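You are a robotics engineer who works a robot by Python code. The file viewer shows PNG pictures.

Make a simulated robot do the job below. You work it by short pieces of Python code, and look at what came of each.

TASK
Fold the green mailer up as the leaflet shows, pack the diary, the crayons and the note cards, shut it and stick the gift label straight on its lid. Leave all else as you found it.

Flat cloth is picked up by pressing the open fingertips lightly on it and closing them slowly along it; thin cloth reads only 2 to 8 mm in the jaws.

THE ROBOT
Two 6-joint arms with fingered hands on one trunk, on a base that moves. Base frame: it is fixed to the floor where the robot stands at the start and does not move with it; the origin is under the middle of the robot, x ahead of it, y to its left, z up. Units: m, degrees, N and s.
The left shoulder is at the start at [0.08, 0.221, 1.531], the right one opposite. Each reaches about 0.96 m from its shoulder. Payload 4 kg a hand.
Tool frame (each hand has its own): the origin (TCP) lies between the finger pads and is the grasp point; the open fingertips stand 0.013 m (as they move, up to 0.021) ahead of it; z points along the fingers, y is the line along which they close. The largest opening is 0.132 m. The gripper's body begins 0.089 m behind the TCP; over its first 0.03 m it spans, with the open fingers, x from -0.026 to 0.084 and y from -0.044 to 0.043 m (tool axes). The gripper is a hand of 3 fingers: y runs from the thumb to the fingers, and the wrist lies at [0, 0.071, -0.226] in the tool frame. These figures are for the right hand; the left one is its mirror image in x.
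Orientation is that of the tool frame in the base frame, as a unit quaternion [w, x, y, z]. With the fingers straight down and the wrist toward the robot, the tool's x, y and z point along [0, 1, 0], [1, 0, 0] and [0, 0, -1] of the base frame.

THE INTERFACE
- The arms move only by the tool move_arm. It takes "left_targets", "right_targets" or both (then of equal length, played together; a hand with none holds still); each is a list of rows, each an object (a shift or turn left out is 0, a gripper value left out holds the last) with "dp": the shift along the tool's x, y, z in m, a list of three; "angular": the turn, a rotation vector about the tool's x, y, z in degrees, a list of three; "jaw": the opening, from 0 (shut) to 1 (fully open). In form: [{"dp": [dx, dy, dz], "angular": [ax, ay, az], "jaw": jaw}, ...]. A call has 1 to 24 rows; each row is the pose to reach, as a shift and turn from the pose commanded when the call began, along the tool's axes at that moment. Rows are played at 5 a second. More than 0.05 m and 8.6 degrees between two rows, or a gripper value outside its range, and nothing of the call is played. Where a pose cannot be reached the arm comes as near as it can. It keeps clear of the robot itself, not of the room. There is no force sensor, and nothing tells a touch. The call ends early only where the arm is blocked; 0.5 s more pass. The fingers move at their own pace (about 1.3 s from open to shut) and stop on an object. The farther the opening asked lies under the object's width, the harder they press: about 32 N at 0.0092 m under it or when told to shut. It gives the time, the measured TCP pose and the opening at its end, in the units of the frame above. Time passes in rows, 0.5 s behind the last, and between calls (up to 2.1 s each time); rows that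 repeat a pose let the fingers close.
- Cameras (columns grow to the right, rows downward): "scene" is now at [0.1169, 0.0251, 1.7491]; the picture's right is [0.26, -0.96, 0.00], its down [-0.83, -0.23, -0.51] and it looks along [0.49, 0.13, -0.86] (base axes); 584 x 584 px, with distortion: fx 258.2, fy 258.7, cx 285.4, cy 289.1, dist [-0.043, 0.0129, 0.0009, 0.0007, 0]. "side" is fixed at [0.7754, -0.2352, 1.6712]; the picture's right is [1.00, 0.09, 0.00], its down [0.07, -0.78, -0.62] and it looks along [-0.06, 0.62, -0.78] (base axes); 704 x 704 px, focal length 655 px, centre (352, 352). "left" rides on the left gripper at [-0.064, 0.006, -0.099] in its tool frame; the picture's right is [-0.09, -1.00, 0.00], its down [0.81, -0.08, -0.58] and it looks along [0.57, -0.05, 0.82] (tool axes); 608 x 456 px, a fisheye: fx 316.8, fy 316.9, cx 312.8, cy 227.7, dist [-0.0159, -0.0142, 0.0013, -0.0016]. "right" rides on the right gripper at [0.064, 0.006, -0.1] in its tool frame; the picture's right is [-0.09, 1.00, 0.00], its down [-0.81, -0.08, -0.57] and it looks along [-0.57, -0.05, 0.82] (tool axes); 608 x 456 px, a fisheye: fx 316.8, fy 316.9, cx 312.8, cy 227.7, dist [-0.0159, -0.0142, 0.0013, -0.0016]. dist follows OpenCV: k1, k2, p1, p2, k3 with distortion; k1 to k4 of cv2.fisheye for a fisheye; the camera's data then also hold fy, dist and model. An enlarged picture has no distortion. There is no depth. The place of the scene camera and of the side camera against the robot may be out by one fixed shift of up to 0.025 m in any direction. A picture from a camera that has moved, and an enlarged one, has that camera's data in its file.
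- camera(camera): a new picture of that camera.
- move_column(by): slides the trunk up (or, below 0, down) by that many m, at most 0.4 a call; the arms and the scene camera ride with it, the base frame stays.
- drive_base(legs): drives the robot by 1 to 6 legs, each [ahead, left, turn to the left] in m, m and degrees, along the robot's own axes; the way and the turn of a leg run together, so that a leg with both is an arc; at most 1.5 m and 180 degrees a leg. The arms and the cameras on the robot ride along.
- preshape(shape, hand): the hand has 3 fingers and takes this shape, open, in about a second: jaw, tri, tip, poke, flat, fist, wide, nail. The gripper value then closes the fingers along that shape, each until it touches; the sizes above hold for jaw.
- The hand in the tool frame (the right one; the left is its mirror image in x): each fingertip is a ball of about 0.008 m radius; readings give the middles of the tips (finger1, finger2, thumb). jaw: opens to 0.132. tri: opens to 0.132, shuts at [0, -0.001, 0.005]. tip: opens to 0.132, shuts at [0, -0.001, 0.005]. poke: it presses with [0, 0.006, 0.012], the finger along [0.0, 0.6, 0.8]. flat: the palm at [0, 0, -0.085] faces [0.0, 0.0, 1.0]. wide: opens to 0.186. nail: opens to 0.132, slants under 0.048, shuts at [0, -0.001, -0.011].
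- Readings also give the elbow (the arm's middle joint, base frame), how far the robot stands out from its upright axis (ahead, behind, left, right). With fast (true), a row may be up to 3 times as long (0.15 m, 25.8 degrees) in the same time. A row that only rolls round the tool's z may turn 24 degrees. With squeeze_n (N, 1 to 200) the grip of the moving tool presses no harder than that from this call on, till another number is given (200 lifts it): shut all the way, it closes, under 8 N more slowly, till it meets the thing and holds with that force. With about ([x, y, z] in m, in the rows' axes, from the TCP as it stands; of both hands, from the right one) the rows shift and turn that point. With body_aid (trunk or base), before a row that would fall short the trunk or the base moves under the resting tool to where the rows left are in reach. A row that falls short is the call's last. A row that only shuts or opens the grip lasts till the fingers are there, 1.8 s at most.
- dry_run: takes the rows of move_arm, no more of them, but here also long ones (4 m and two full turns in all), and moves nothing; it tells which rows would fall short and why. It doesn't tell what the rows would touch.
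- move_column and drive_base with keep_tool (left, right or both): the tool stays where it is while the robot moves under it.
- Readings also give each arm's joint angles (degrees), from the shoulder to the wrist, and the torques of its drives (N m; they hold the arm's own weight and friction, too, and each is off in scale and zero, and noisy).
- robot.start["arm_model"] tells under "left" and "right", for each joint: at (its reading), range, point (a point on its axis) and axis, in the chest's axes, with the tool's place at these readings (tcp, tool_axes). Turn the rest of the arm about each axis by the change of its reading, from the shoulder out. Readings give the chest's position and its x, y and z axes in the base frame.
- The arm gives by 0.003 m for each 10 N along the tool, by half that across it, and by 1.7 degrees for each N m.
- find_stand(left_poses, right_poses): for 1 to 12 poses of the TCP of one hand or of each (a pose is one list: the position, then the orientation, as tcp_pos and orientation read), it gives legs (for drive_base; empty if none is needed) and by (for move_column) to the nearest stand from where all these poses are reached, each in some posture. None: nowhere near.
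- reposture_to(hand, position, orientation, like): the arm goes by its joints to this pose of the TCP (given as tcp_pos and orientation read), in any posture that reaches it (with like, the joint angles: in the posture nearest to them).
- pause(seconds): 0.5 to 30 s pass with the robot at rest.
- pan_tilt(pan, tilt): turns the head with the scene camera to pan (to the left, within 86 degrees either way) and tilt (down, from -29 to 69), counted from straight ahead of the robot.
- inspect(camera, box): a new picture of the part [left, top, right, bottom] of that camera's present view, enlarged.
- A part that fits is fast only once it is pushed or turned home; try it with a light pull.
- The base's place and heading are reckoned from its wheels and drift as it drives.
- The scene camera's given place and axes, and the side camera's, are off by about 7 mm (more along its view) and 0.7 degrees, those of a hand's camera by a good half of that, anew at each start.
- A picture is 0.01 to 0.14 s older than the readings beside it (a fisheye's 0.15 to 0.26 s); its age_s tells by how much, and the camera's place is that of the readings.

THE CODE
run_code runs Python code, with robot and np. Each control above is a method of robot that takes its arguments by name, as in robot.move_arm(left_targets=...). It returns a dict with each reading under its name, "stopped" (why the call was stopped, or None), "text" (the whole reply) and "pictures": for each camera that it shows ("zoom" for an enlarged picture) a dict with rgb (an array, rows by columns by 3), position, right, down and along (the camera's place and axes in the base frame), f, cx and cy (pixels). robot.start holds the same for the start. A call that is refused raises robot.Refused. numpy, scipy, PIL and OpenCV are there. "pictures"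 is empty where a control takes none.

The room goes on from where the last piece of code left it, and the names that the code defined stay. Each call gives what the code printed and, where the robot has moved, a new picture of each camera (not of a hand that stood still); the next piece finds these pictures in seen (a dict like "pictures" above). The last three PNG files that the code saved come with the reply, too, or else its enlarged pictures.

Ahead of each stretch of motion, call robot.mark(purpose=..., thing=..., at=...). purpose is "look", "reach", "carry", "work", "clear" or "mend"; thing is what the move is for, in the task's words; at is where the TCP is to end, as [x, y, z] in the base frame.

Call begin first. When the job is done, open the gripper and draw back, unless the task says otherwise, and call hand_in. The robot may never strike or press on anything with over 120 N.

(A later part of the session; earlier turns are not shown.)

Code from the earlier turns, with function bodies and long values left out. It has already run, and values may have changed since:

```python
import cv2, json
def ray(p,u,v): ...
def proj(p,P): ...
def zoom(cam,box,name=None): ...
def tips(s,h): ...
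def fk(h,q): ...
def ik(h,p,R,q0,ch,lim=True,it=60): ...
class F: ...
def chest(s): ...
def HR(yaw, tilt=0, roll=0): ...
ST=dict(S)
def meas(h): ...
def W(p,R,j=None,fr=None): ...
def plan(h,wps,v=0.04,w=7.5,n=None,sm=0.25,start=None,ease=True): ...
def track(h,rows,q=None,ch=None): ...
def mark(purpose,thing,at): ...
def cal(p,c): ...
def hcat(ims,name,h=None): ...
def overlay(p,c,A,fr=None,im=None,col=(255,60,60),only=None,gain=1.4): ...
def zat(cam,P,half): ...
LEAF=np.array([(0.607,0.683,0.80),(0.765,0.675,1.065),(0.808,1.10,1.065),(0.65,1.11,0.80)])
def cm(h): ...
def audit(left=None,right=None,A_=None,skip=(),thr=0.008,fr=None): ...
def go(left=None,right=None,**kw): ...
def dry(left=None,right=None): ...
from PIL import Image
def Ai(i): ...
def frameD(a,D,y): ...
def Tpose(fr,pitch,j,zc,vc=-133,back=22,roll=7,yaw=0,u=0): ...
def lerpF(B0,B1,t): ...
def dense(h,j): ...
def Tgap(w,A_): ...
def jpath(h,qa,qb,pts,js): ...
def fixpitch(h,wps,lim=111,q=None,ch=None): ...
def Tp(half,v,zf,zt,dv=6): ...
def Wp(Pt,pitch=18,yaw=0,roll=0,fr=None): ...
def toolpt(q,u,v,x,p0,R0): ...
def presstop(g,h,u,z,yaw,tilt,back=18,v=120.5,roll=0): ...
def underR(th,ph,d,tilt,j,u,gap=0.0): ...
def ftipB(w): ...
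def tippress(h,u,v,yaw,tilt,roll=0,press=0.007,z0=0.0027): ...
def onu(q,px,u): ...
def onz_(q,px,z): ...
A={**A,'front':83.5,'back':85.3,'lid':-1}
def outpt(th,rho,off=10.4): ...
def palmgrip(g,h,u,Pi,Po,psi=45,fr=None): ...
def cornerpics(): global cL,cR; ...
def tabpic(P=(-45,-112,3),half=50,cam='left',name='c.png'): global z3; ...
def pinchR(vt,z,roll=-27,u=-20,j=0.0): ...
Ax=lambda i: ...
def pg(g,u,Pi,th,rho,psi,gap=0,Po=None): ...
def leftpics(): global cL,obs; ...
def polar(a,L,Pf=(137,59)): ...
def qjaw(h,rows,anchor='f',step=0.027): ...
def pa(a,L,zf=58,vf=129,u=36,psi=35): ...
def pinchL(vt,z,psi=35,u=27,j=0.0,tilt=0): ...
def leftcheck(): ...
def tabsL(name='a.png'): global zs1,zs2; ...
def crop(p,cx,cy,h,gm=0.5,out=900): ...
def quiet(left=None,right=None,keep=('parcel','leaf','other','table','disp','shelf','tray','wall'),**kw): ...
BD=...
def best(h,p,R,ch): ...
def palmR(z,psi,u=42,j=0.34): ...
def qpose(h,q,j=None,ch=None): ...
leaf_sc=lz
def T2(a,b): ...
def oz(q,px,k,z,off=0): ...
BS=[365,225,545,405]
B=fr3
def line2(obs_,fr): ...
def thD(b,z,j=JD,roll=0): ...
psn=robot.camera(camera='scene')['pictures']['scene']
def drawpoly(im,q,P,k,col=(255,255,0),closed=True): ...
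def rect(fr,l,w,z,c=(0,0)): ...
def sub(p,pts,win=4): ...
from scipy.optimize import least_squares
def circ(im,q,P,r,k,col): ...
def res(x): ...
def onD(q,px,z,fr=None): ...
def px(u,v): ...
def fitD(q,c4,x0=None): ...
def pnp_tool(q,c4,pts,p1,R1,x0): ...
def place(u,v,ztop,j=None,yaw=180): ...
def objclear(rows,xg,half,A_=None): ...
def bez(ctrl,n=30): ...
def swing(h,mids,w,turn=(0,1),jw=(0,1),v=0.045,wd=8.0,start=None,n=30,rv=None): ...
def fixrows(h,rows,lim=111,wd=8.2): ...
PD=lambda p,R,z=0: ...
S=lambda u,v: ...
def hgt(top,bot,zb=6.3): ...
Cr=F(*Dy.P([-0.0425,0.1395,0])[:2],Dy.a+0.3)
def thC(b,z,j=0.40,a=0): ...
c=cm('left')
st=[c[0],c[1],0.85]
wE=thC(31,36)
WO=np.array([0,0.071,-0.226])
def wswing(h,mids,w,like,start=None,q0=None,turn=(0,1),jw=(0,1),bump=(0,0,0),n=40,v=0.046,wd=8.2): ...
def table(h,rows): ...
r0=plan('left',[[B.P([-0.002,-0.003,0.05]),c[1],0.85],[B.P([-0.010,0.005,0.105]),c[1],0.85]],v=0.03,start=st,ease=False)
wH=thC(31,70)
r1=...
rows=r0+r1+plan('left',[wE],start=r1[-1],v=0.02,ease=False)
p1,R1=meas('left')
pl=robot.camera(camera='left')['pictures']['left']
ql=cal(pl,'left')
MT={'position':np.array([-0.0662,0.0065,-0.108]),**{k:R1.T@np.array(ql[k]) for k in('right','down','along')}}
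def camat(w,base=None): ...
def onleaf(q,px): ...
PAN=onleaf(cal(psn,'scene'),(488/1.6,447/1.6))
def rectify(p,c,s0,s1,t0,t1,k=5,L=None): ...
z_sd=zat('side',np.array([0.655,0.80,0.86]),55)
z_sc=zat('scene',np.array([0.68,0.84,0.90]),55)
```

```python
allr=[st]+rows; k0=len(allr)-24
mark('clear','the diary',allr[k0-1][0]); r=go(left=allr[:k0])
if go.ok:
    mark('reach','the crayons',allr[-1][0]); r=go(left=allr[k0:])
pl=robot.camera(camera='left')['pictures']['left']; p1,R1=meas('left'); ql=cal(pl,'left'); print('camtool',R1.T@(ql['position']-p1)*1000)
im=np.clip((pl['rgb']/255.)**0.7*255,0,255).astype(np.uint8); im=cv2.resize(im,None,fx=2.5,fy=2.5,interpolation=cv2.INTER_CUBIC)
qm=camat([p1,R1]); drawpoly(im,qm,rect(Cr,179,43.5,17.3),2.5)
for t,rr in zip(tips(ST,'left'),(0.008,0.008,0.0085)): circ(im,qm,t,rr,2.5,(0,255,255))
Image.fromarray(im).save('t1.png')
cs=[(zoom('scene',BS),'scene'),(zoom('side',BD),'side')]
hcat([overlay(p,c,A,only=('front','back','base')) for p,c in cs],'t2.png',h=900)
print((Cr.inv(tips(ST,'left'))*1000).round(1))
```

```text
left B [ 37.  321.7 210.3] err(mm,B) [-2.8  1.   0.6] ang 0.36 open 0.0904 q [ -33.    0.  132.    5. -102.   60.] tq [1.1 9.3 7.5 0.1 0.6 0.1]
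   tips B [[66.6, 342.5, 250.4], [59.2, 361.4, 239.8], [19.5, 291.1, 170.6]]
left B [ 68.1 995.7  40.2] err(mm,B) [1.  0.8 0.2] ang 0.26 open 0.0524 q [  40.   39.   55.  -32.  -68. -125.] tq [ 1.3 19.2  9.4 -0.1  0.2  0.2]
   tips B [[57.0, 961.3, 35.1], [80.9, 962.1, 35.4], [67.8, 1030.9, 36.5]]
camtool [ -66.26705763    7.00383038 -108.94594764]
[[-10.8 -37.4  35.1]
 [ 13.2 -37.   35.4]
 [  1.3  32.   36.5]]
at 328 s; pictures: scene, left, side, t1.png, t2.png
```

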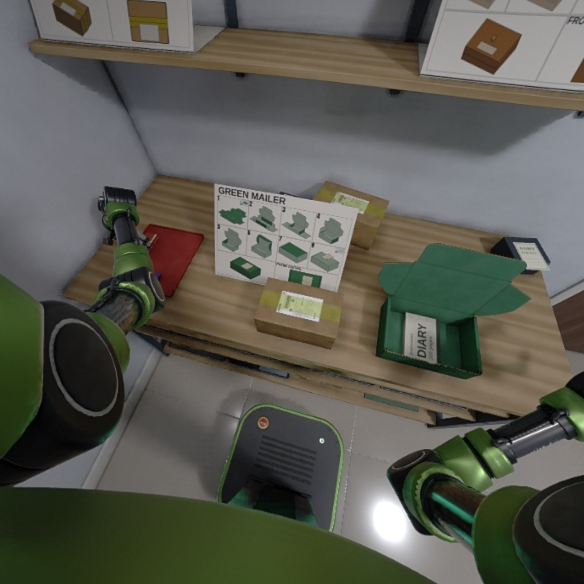

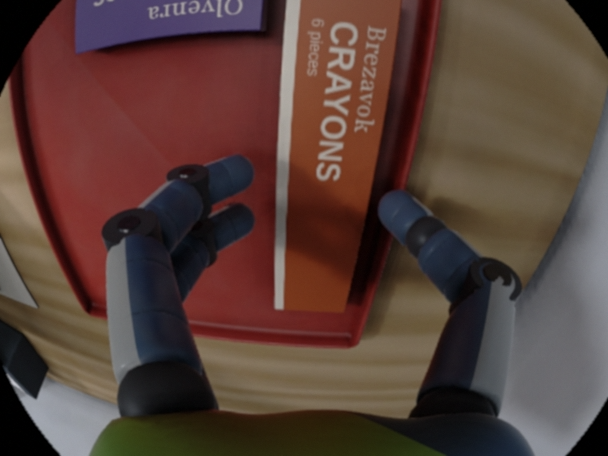

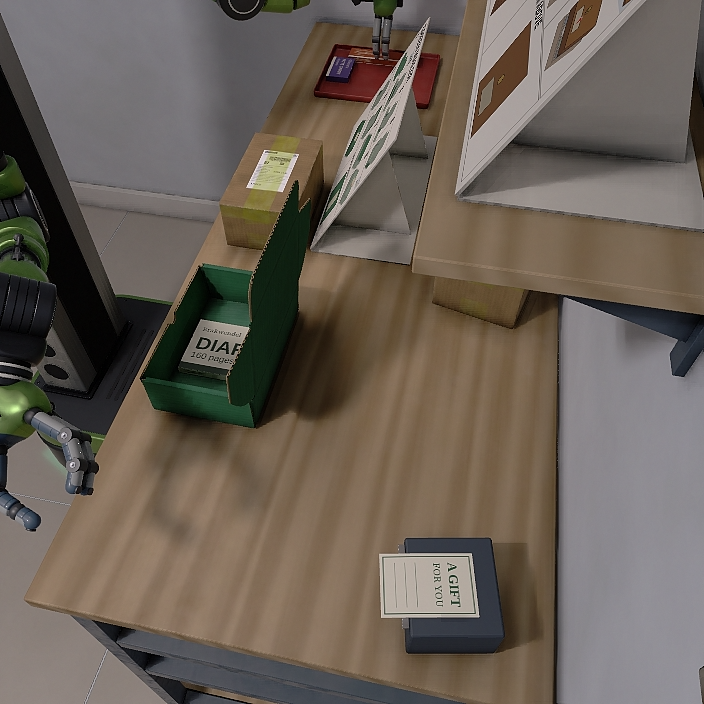

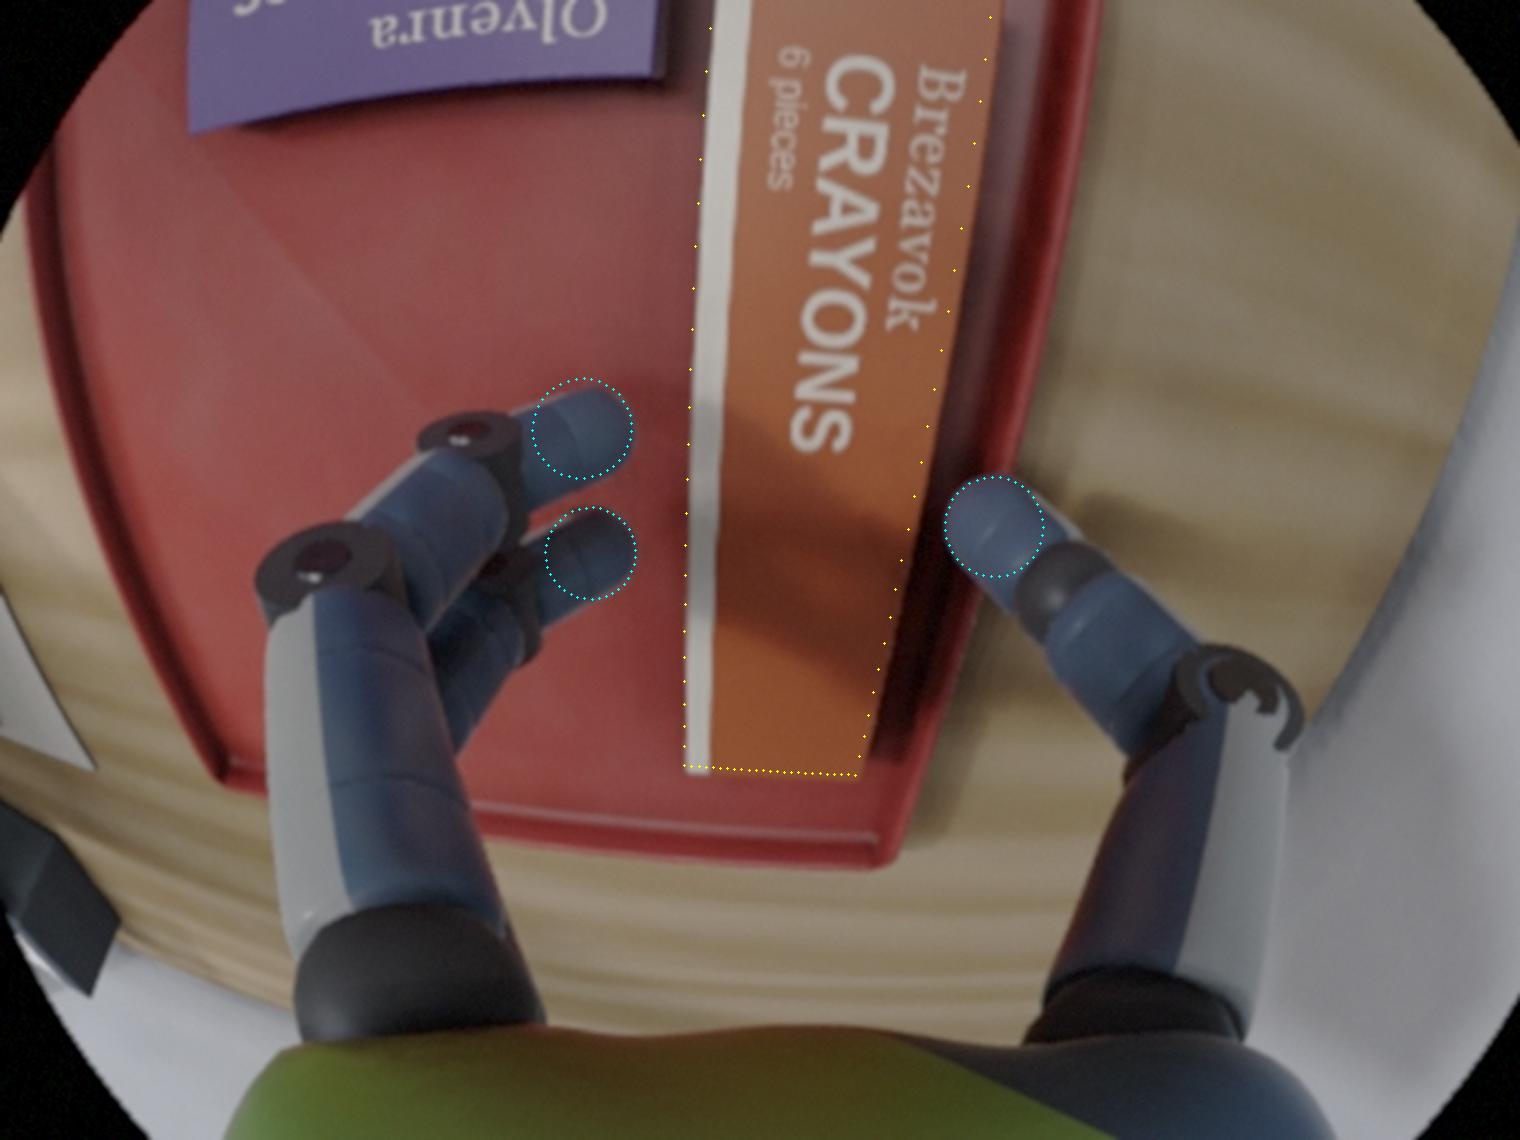

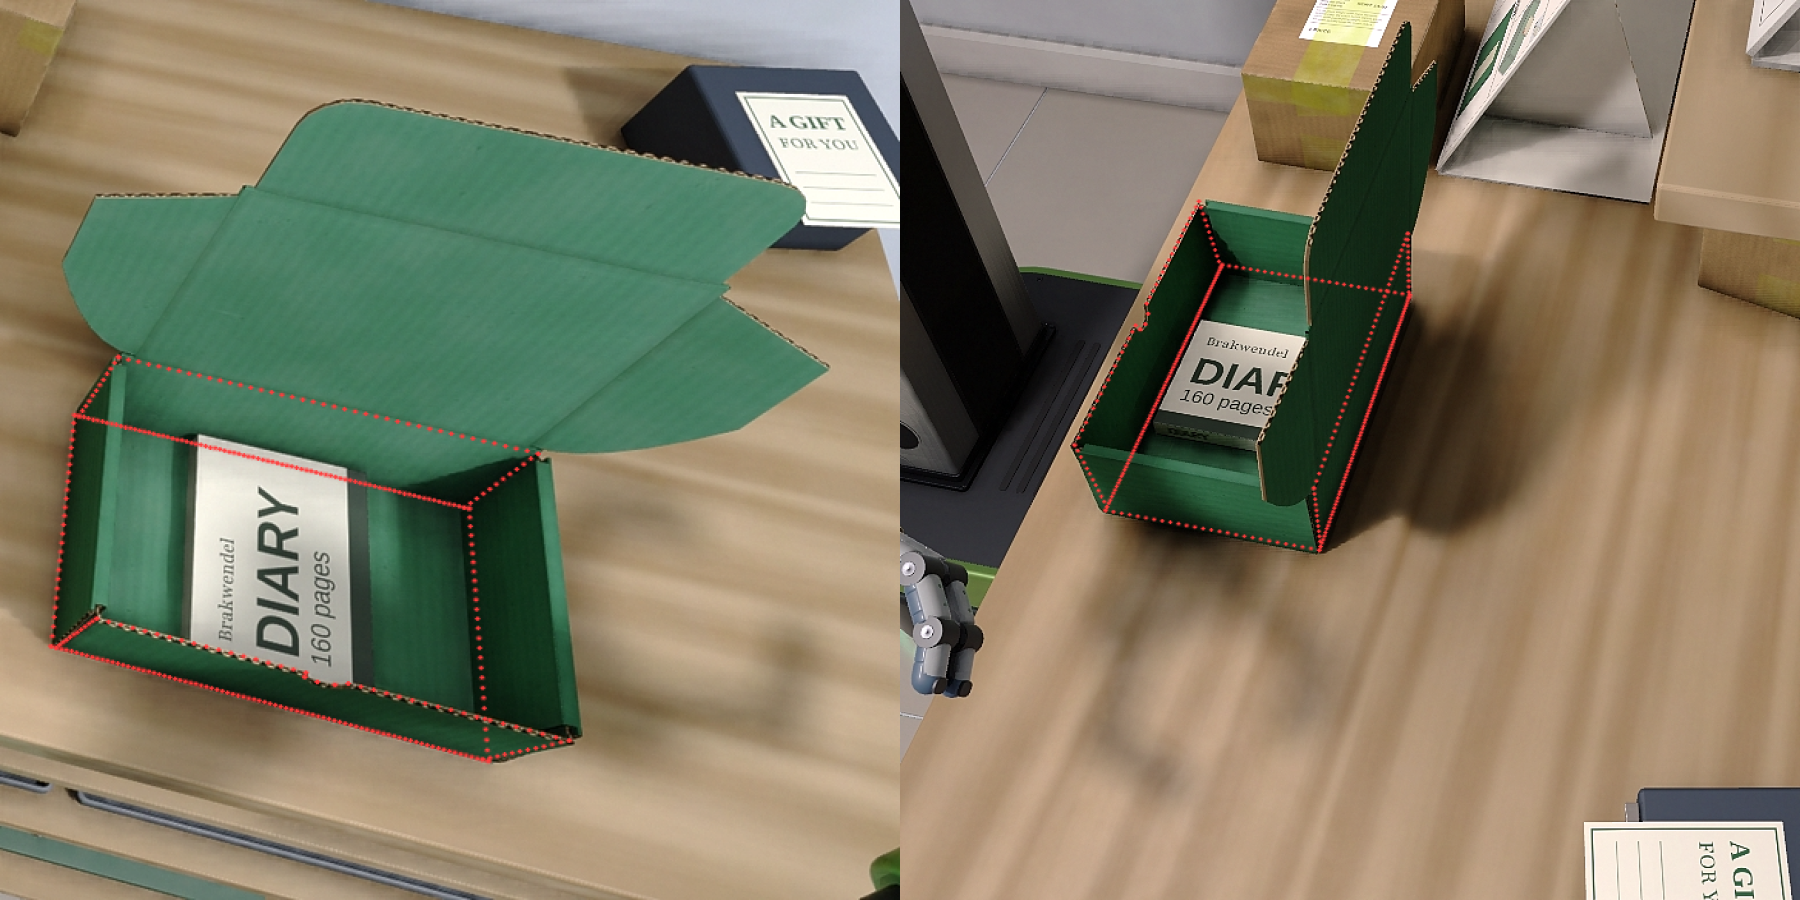

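```python
H=lambda u,v:(np.array([u,v])+0.5)/2.5-0.5
for nm,p_,z in(('cray L',(936,430),17.3),('cray L2',(1001,20),17.3),('cray L3',(862,778),17.3),('cray R',(692,430),17.3),('cray R2',(715,10),17.3),('cray R3',(686,774),17.3),('rim out',(1022,430),11),('rim out2',(1102,20),11),('rim in',(1003,430),13),('rim foot',(1045,100),3.5),('cards',(654,76),17.3),('cards',(190,133),17.3),('cards',(659,2),17.3)):
    print(nm,onD(qm,H(*p_),z,Cr))
pz=zat('left',Cr.P([-0.01,0.028,0.015]),70); Image.fromarray(np.clip((pz['rgb']/255.)**0.6*255,0,255).astype(np.uint8)).save('t1.png')
```

```text
cray L [-6.9 23.4 17.3]
cray L2 [-82.   23.5  17.3]
cray L3 [90.6 23.7 17.3]
cray R [ -3.  -21.1  17.3]
cray R2 [-77.8 -21.2  17.3]
cray R3 [ 92.7 -21.5  17.3]
rim out [-6.1 42.3 11. ]
rim out2 [-87.5  43.   11. ]
rim in [-6.5 37.7 13. ]
rim foot [-70.1  37.    3.5]
cards [-66.2 -30.   17.3]
cards [ -66.7 -124.3   17.3]
cards [-79.  -30.1  17.3]
at 328 s; pictures: t1.png
```

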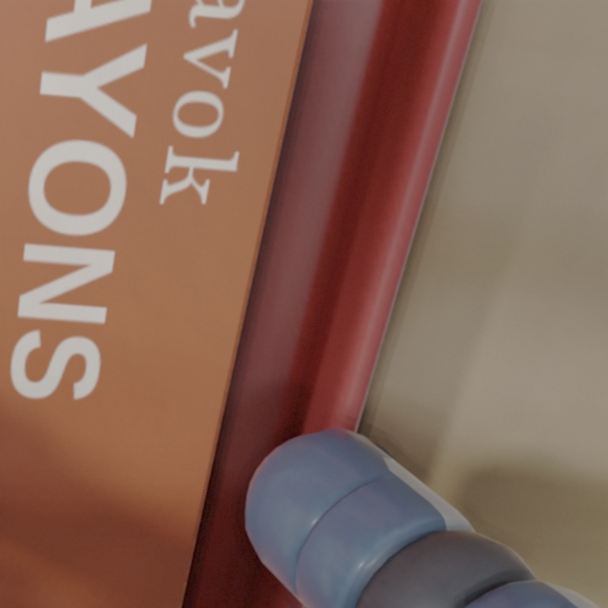

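```python
sc=[thC(b_,z_,0.372,a=1) for b_,z_ in [(31.7,28),(31.5,22.3),(29.5,21),(27,19.8),(25,17.3),(24.3,14.3),(24.3,12.8)]]
if quiet(left=sc):
    mark('reach','the crayons',sc[-1][0]); r=go(left=sc)
T_=(Cr.inv(tips(ST,'left'))*1000).round(1); print(T_)
if T_[2,2]<15.3:
    c=cm('left'); r=go(left=[[c[0],c[1],0.22]],squeeze_n=14); print(ST['left_fingertips'])
pl=robot.camera(camera='left')['pictures']['left']; p1,R1=meas('left'); qm=camat([p1,R1])
im=np.clip((pl['rgb']/255.)**0.7*255,0,255).astype(np.uint8); im=cv2.resize(im,None,fx=2.5,fy=2.5,interpolation=cv2.INTER_CUBIC)
Image.fromarray(im).save('t1.png')
```

```text
left 7 rows; min margin 48 err 0.0 min elbow 51.0 max step 2.0 end [  40.   39.   51.  -33.  -66. -122.]
  near {'l:ttip/table': (4, 6), 'l:ftip/table': (4, 6)}
left B [ 68.9 988.9  16.8] err(mm,B) [ 0.7 -1.1 -0. ] ang 0.32 open 0.0493 q [  40.   39.   52.  -33.  -66. -122.] tq [ 2.  18.8  9.2 -0.2  0.2  0. ]
   tips B [[57.5, 956.4, 11.4], [81.7, 955.9, 11.9], [68.0, 1023.3, 13.3]]
[[-10.3 -42.2  11.4]
 [ 13.9 -43.2  11.9]
 [  1.5  24.4  13.3]]
left B [ 68.7 989.   16.5] err(mm,B) [ 0.5 -1.  -0.3] ang 0.26 open 0.041 q [  40.   39.   52.  -33.  -66. -122.] tq [ 2.3 19.4  9.9 -0.2  0.1  0.2]
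   tips B [[57.6, 960.4, 11.4], [81.6, 961.0, 11.6], [68.2, 1016.8, 13.4]]
[[-0.0116, 0.0284, 0.005], [0.0124, 0.0282, 0.0049], [0.0, -0.0278, 0.0032]]
at 331 s; pictures: scene, left, side, t1.png
```

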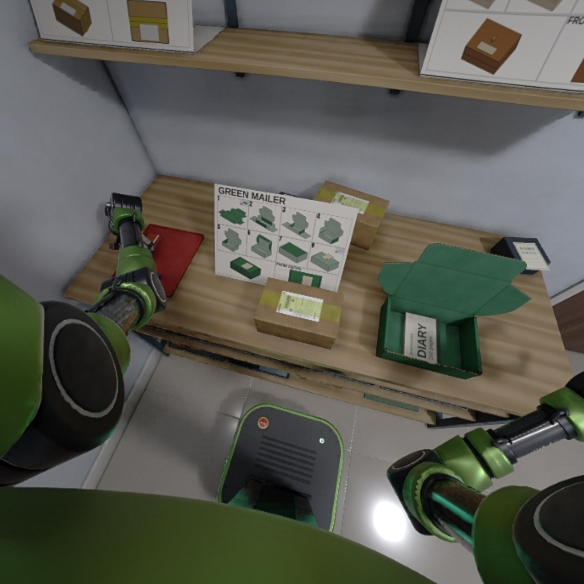

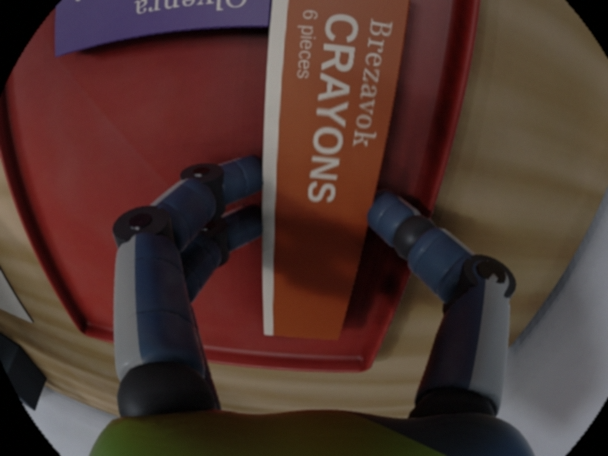

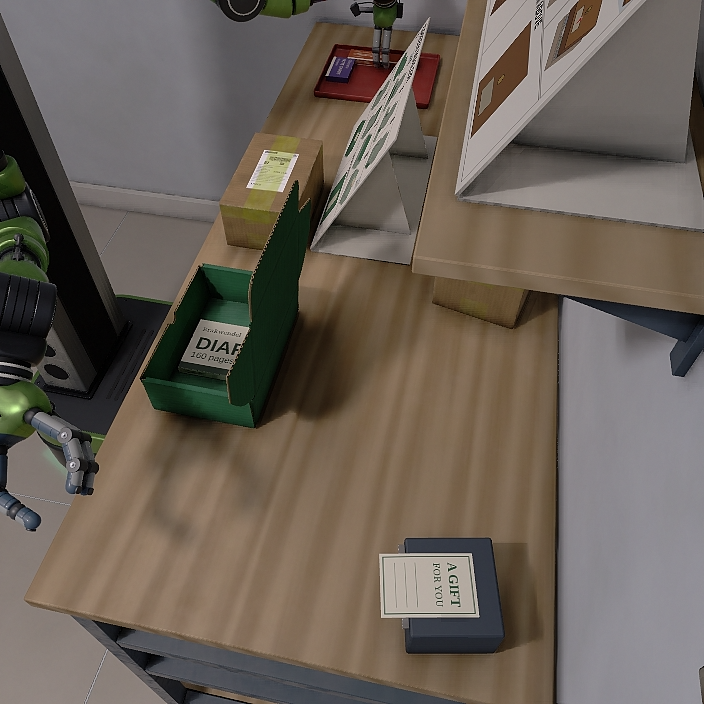

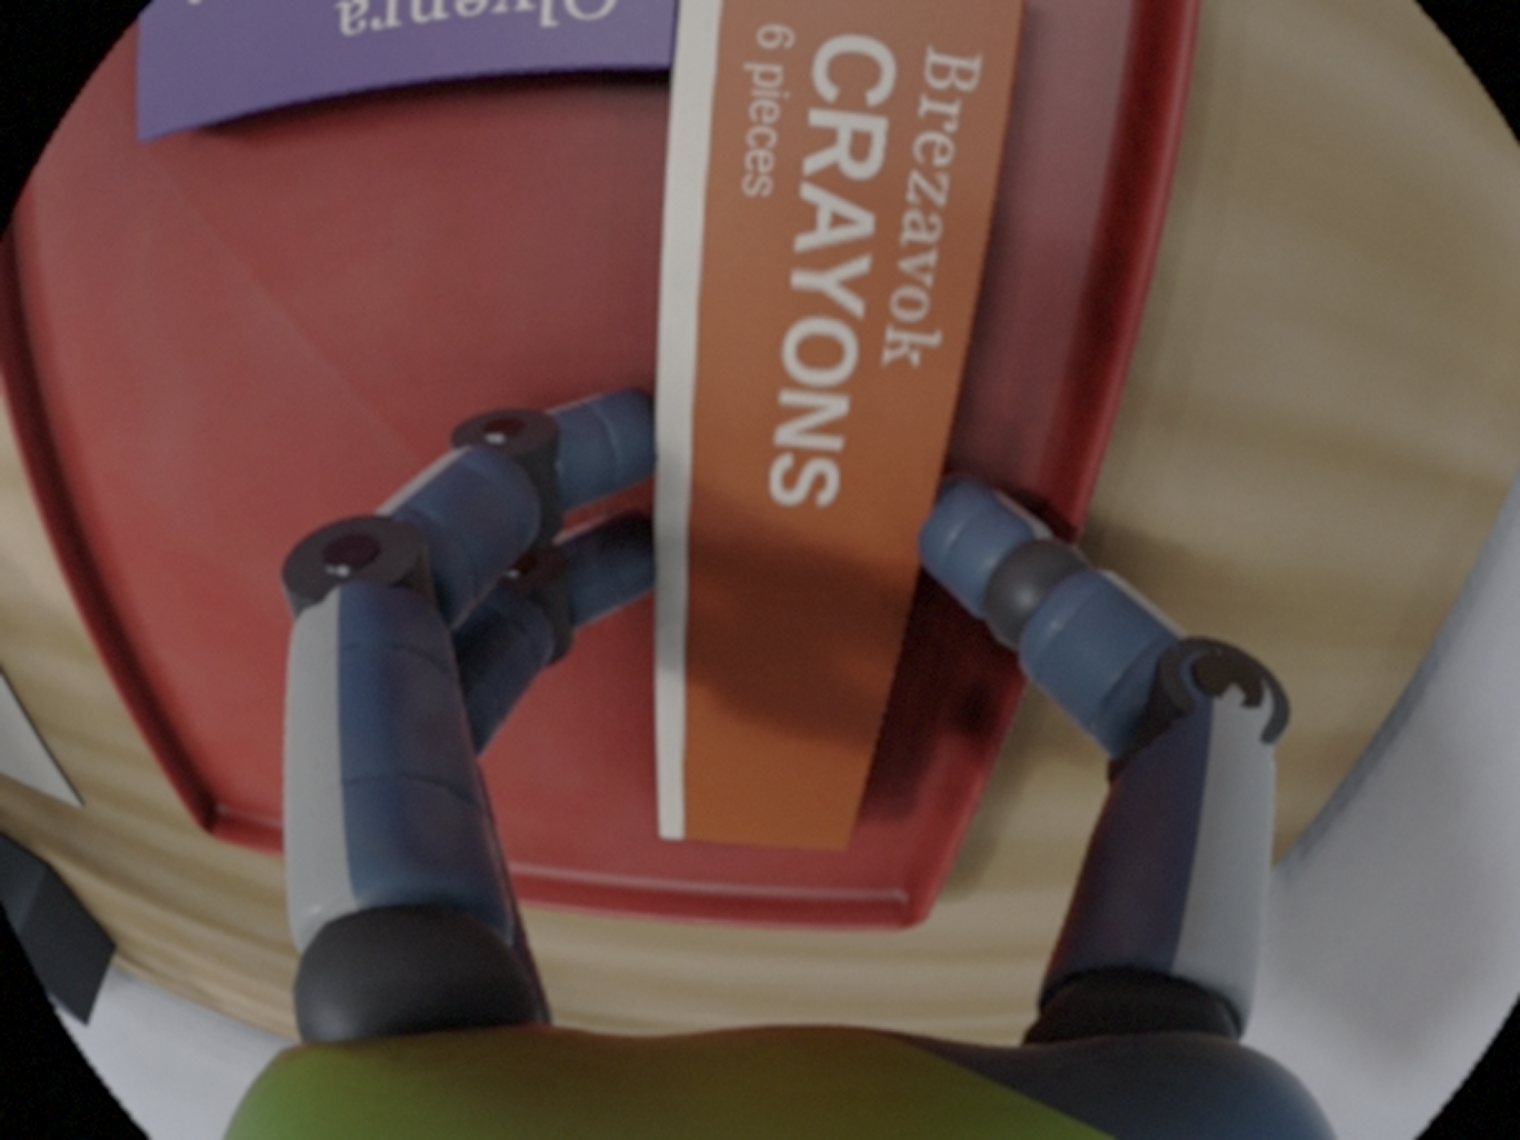

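```python
for p_ in [(660,838),(847,849),(678,5),(1022,5),(672,64),(137,141)]: print(onD(qm,H(*p_),17.3,Cr))
print(Cr.inv(p1)*1000)
xc=np.array([0.000,0,-0.001,0,0,0.])
wE=W([-0.002,-0.003,0.105],HR(180),0.22)
c=cm('left')
r0=[[c[0]+Cr.R@np.array([0,0.001,0.007]),c[1],0.22],[c[0]+Cr.R@np.array([0,0.001,0.022]),c[1],0.22]]
rows=r0+swing('left',[c[0]+[-0.01,-0.02,0.085],[0.58,1.20,0.965],[0.505,0.88,0.965],[0.485,0.56,0.96]],wE,turn=(0.05,0.8),start=r0[-1],v=0.049)
r2=fixrows('left',rows); table('left',r2); print(len(r2),audit(left=r2,thr=0.015),dry(left=r2)); objclear(r2,xc,(90,22.5,7))
```

```text
[ 89.1 -32.3  17.3]
[89.5 11.6 17.3]
[-75.7 -30.6  17.3]
[-81.5  13.3  17.3]
[-67.4 -30.8  17.3]
[ -67.6 -123.9   17.3]
[ 1.43945611 -9.88830957 16.5       ]
[0.691 1.393 0.825] [  40.   39.   53.  -33.  -67. -123.] 0.0 0.22
[0.691 1.393 0.84 ] [  40.   39.   55.  -32.  -69. -125.] 0.0 0.22
[0.687 1.385 0.854] [  40.   37.   61.  -31.  -73. -126.] 0.0 0.22
code274:17: RuntimeWarning: invalid value encountered in arccos
  for r,(q,e) in zip(rows,track(h,rows)): print(r[0].round(3),q.round(0)[[0,1,3,4,5,6]],round(np.degrees(np.arccos(-r[1][2,2])),1),round(r[2],2))
[0.673 1.358 0.887] [  38.   32.   74.  -30.  -80. -131.] nan 0.22
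[0.653 1.32  0.911] [  37.   27.   88.  -28.  -85. -138.] 0.0 0.22
[0.633 1.279 0.928] [  34.   21.   99.  -26.  -89. -143.] 0.0 0.22
[0.613 1.236 0.94 ] [  31.   17.  108.  -25.  -93. -147.] nan 0.22
[0.594 1.192 0.949] [  27.   12.  117.  -24.  -95. -150.] nan 0.22
[0.577 1.146 0.955] [  23.    8.  124.  -24.  -98. -152.] 0.0 0.22
[0.562 1.1   0.96 ] [  17.    4.  129.  -24.  -99. -152.] nan 0.22
[0.549 1.053 0.962] [  10.    1.  133.  -25. -101. -152.] 0.0 0.22
[0.538 1.005 0.964] [   2.   -1.  136.  -26. -102. -151.] 0.0 0.22
[0.529 0.957 0.964] [  -6.   -2.  137.  -28. -103. -149.] nan 0.22
[0.521 0.909 0.964] [ -15.   -1.  137.  -29. -104. -147.] nan 0.22
[0.513 0.86  0.964] [ -23.   -0.  135.  -31. -105. -146.] 0.0 0.22
[0.507 0.811 0.963] [ -30.    2.  133.  -32. -105. -144.] 0.0 0.22
[0.502 0.763 0.962] [ -37.    5.  129.  -32. -105. -144.] nan 0.22
[0.499 0.714 0.96 ] [ -42.    8.  124.  -32. -103. -143.] 0.0 0.22
[0.496 0.665 0.957] [ -46.   12.  119.  -31. -101. -143.] 0.0 0.22
[0.495 0.616 0.952] [ -50.   16.  112.  -30.  -98. -142.] 0.0 0.22
[0.495 0.568 0.945] [ -53.   21.  103.  -31.  -96. -138.] 0.0 0.22
[0.497 0.52  0.936] [ -56.   26.   93.  -32.  -93. -134.] nan 0.22
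[0.501 0.472 0.925] [ -58.   32.   81.  -33.  -89. -129.] nan 0.22
[0.506 0.429 0.912] [ -59.   38.   68.  -33.  -84. -125.] nan 0.22
[0.508 0.413 0.906] [ -59.   41.   62.  -34.  -81. -122.] nan 0.22
left 25 rows; min margin 10 err 0.0 min elbow 53.0 max step 13.0 end [ -59.   41.   62.  -34.  -81. -122.]
  near (mm,row): {'l:ttip/table': (11, 0), 'l:ftip/table': (11, 0)}
25 True True
  load near: {'parcel': (28, 20), 'sideL': (29, 23), 'topL': (25, 23), 'earBL': (33, 23), 'earFL': (29, 23), 'innerL': (25, 23), 'earBR': (35, 24), 'earFR': (34, 24), 'sideR': (34, 24), 'topR': (28, 24), 'innerR': (28, 24)}
at 331 s; pictures: scene, side
```

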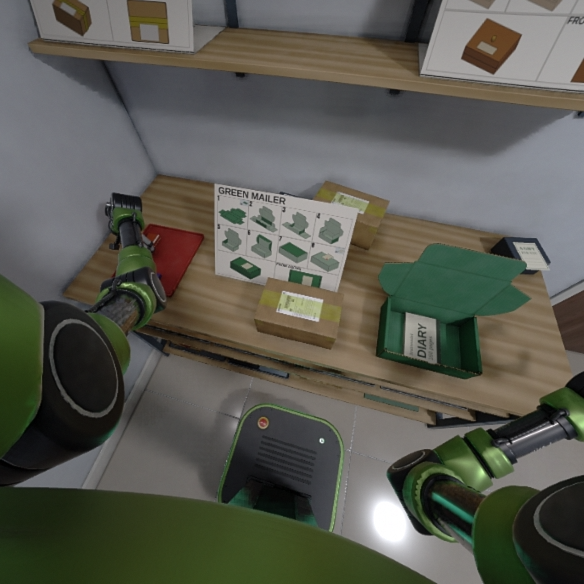

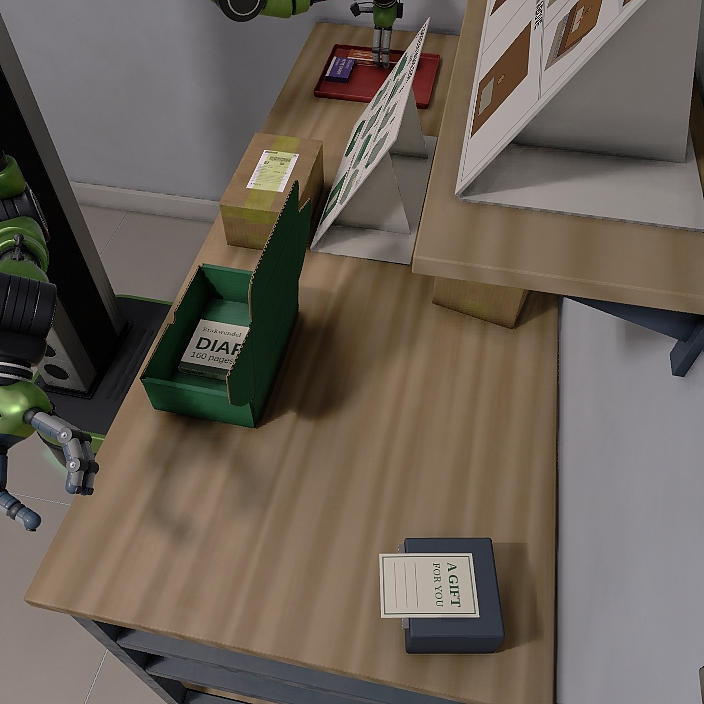

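```python
mark('carry','the crayons',B.P([0,-0.003,0.0305])); r=go(left=r2[:24])
pl=robot.camera(camera='left')['pictures']['left']; p1,R1=meas('left'); qm=camat([p1,R1])
cs=[(zoom('scene',BS),'scene'),(zoom('side',BD),'side')]; ims=[]
PC=p1+np.array([[89.5,22,-1],[-89.5,22,-1],[-89.5,-22,-1],[89.5,-22,-1]])/1000@R1.T
for p,c in cs:
    im=overlay(p,c,A,only=('front','back','base')); drawpoly(im,cal(p,c),PC,1); ims.append(im)
hcat(ims,'t2.png',h=900)
```

```text
left B [ -8.7  11.8 110.4] err(mm,B) [-2.7 -0.6  0. ] ang 0.34 open 0.0403 q [ -59.   38.   68.  -34.  -84. -124.] tq [ 1.8 19.   9.8 -0.   0.2  0.2]
   tips B [[-36.4, 23.6, 105.0], [-35.2, -0.0, 105.4], [20.8, 12.1, 107.4]]
at 336 s; pictures: scene, left, side, t2.png
```

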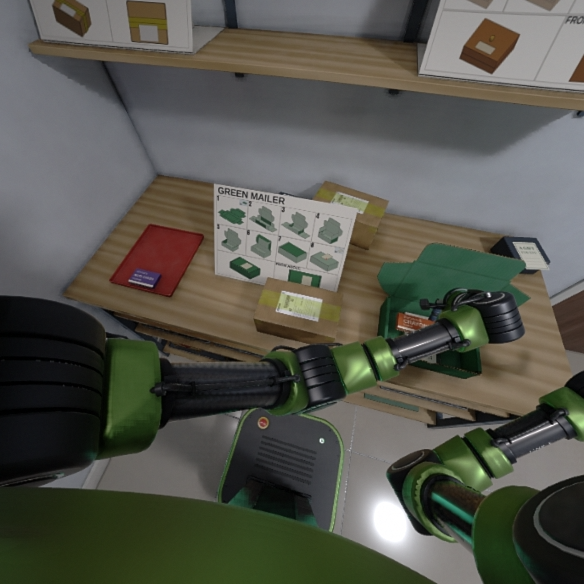

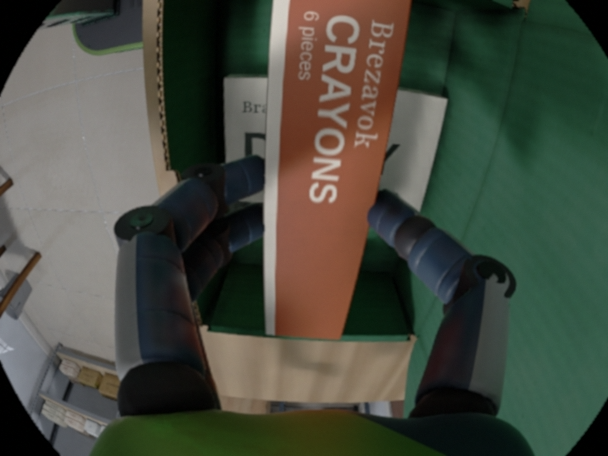

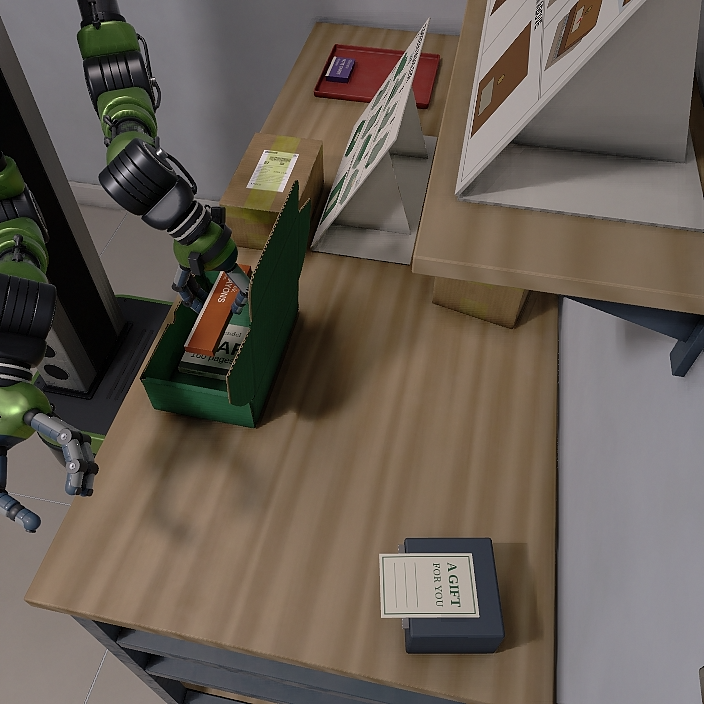

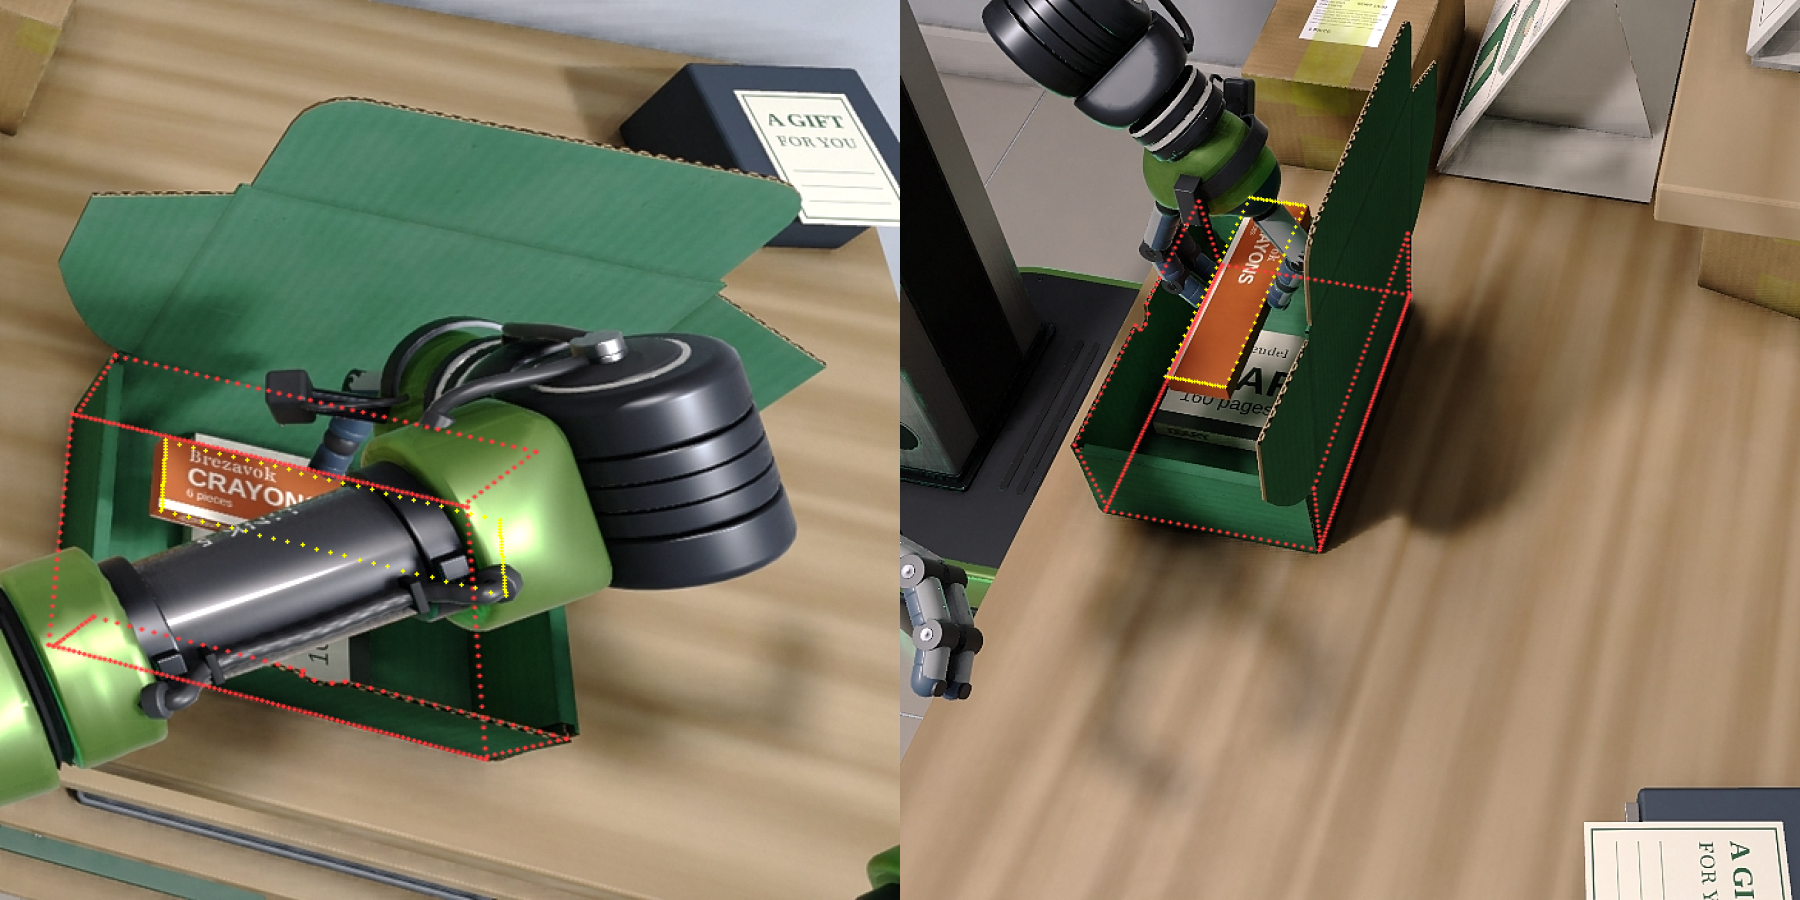

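```python
pt=zat('scene',np.array([0.67,1.37,0.81]),42); qs=cal(pt,'scene')
Cd=F(*Cr.P([-0.0948,-0.0776,0])[:2],Cr.a)
im=cv2.resize(np.clip(pt['rgb']*1.5,0,255).astype(np.uint8),(1000,1000),interpolation=cv2.INTER_CUBIC); drawpoly(im,qs,rect(Cd,55.5,94,20.3),1000/584); Image.fromarray(im[500:950,200:850]).save('t1.png')
dn=plan('left',[W([0.002,-0.002,0.085],HR(180),0.22),W([0.004,-0.002,0.048],HR(180),0.22)],v=0.022,ease=False)+[W([0.004,-0.002,z/1000],HR(180),0.22) for z in (38,33,30.4)]
st=[dn[-1][0],dn[-1][1],0.45]
wC=W([0,0,0.0166],HR(-90),0.84,Cd); wC1=W([0,0,0.045],HR(-90),0.84,Cd)
r0=[W([0.003,0,0.055],HR(180),0.45)]
back=r0+swing('left',[B.P([0,0.0,0.125]),[0.485,0.58,0.955],[0.50,0.88,0.955],[0.55,1.18,0.945],wC1[0]+[0,-0.02,0.05]],wC1,turn=(0.2,0.92),jw=(0.3,0.9),start=r0[-1],v=0.049)
back=fixrows('left',back)
print(len(dn),len(back)); print(audit(left=dn+[st]+back,thr=0.015),dry(left=dn+[st]+back))
```

```text
7 24
left 32 rows; min margin 8 err 0.0 min elbow 50.0 max step 13.0 end [  41.   18.   89.  -30.  -80. -133.]
  near (mm,row): {'l:ttip/base': (15, 6), 'l:ftip/base': (15, 6), 'l:thumb/back': (13, 7), 'l:thumb/lid': (13, 7), 'l:ttip/parcel': (30, 16), 'l:ftip/parcel': (28, 22)}
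  STEP too long left 0.053207199104194594 6.201245084909219
False True
at 336 s; pictures: scene, side, t1.png
```

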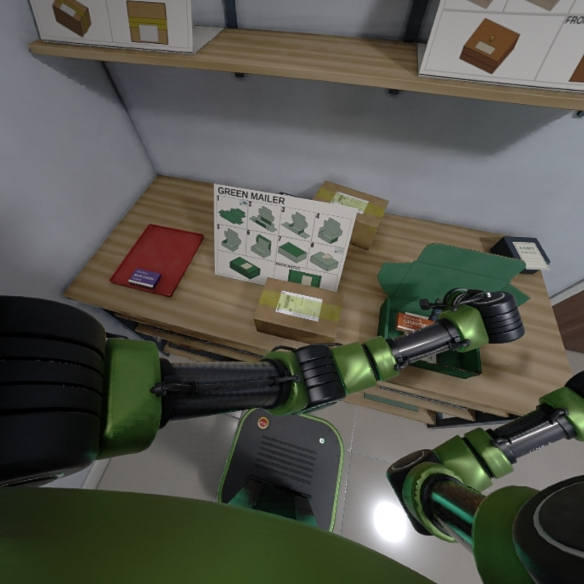

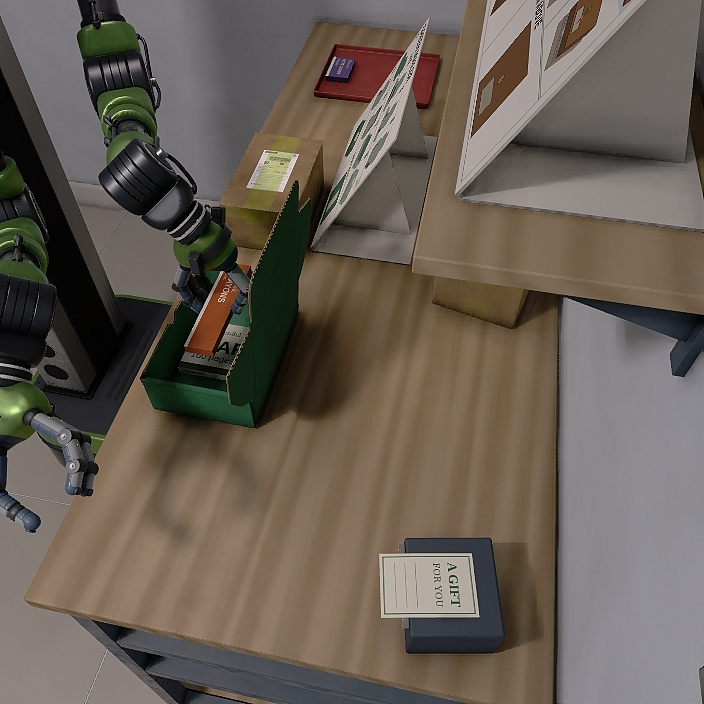

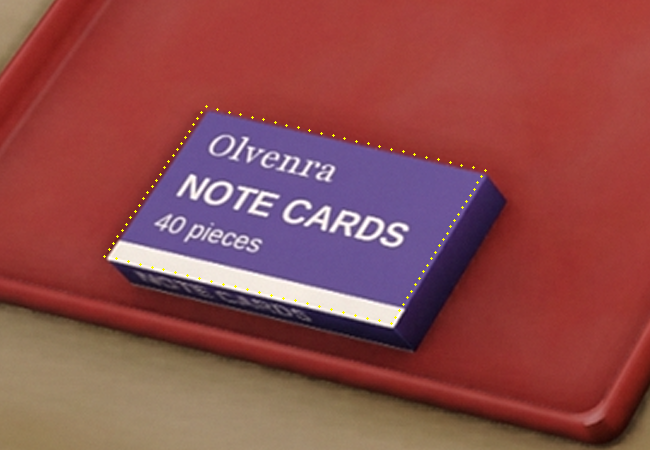

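```python
Cd=F(*Cr.P([-0.0958,-0.0783,0])[:2],Cr.a); wC1=W([0,0,0.045],HR(-90),0.84,Cd)
back=r0+swing('left',[B.P([0,0.0,0.125]),[0.485,0.58,0.96],[0.50,0.88,0.96],[0.55,1.18,0.95],wC1[0]+[0,-0.02,0.05]],wC1,turn=(0.2,0.92),jw=(0.3,0.9),start=r0[-1],v=0.049)
back=fixpitch('left',back); print(len(back))
if quiet(left=dn+[st]+back):
    mark('carry','the crayons',dn[-1][0]); r=go(left=dn)
    if go.ok and abs(B.inv(meas('left')[0])[2]-0.0304)<0.004:
        mark('clear','the crayons',st[0]); r=go(left=[st]+back[:max(0,len(back)-24)])
        mark('reach','the note cards',W([0,0,0.0166],HR(-90),0.84,Cd)[0]); r=go(left=back[max(0,len(back)-24):])
pl=robot.camera(camera='left')['pictures']['left']; p1,R1=meas('left'); qm=camat([p1,R1])
im=np.clip((pl['rgb']/255.)**0.7*255,0,255).astype(np.uint8); im=cv2.resize(im,None,fx=2,fy=2,interpolation=cv2.INTER_CUBIC)
drawpoly(im,qm,rect(Cd,55.5,94,17.3),2); Image.fromarray(im).save('t1.png')
cs=[(zoom('scene',BS),'scene'),(zoom('side',BD),'side')]
hcat([overlay(p,c,A,only=('front','back','base')) for p,c in cs],'t2.png',h=900)
```

```text
23
left 31 rows; min margin 7 err 0.0 min elbow 50.0 max step 13.0 end [  41.   18.   89.  -30.  -80. -133.]
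  near {}
left B [ 4.  -4.1 32.2] err(mm,B) [-0.  -2.1  1.8] ang 0.27 open 0.0403 q [ -59.   41.   49.  -36.  -70. -115.] tq [ 2.3 18.1  8.7  0.   0.1  0.1]
   tips B [[-23.7, 7.5, 26.8], [-22.5, -16.0, 27.3], [33.0, -3.3, 28.6]]
left B [ 3.1 -3.9 31.9] err(mm,B) [-0.9 -1.9  1.5] ang 0.18 open 0.0572 q [ -59.   42.   49.  -36.  -70. -115.] tq [ 2.1 18.6  7.8 -0.3  0.3  0.2]
   tips B [[-35.5, 7.6, 27.2], [-35.6, -16.0, 27.2], [37.1, -4.3, 28.4]]
left B [-28.4 916.7  46.6] err(mm,B) [-1.1 -2.1  1.6] ang 0.0 open 0.1117 q [  41.   18.   90.  -30.  -81. -133.] tq [ 2.3 13.5  9.7 -0.2  0.4  0.2]
   tips B [[-39.6, 852.6, 40.9], [-15.4, 853.7, 41.1], [-29.4, 981.0, 42.8]]
at 345 s; pictures: scene, left, side, t1.png, t2.png
```

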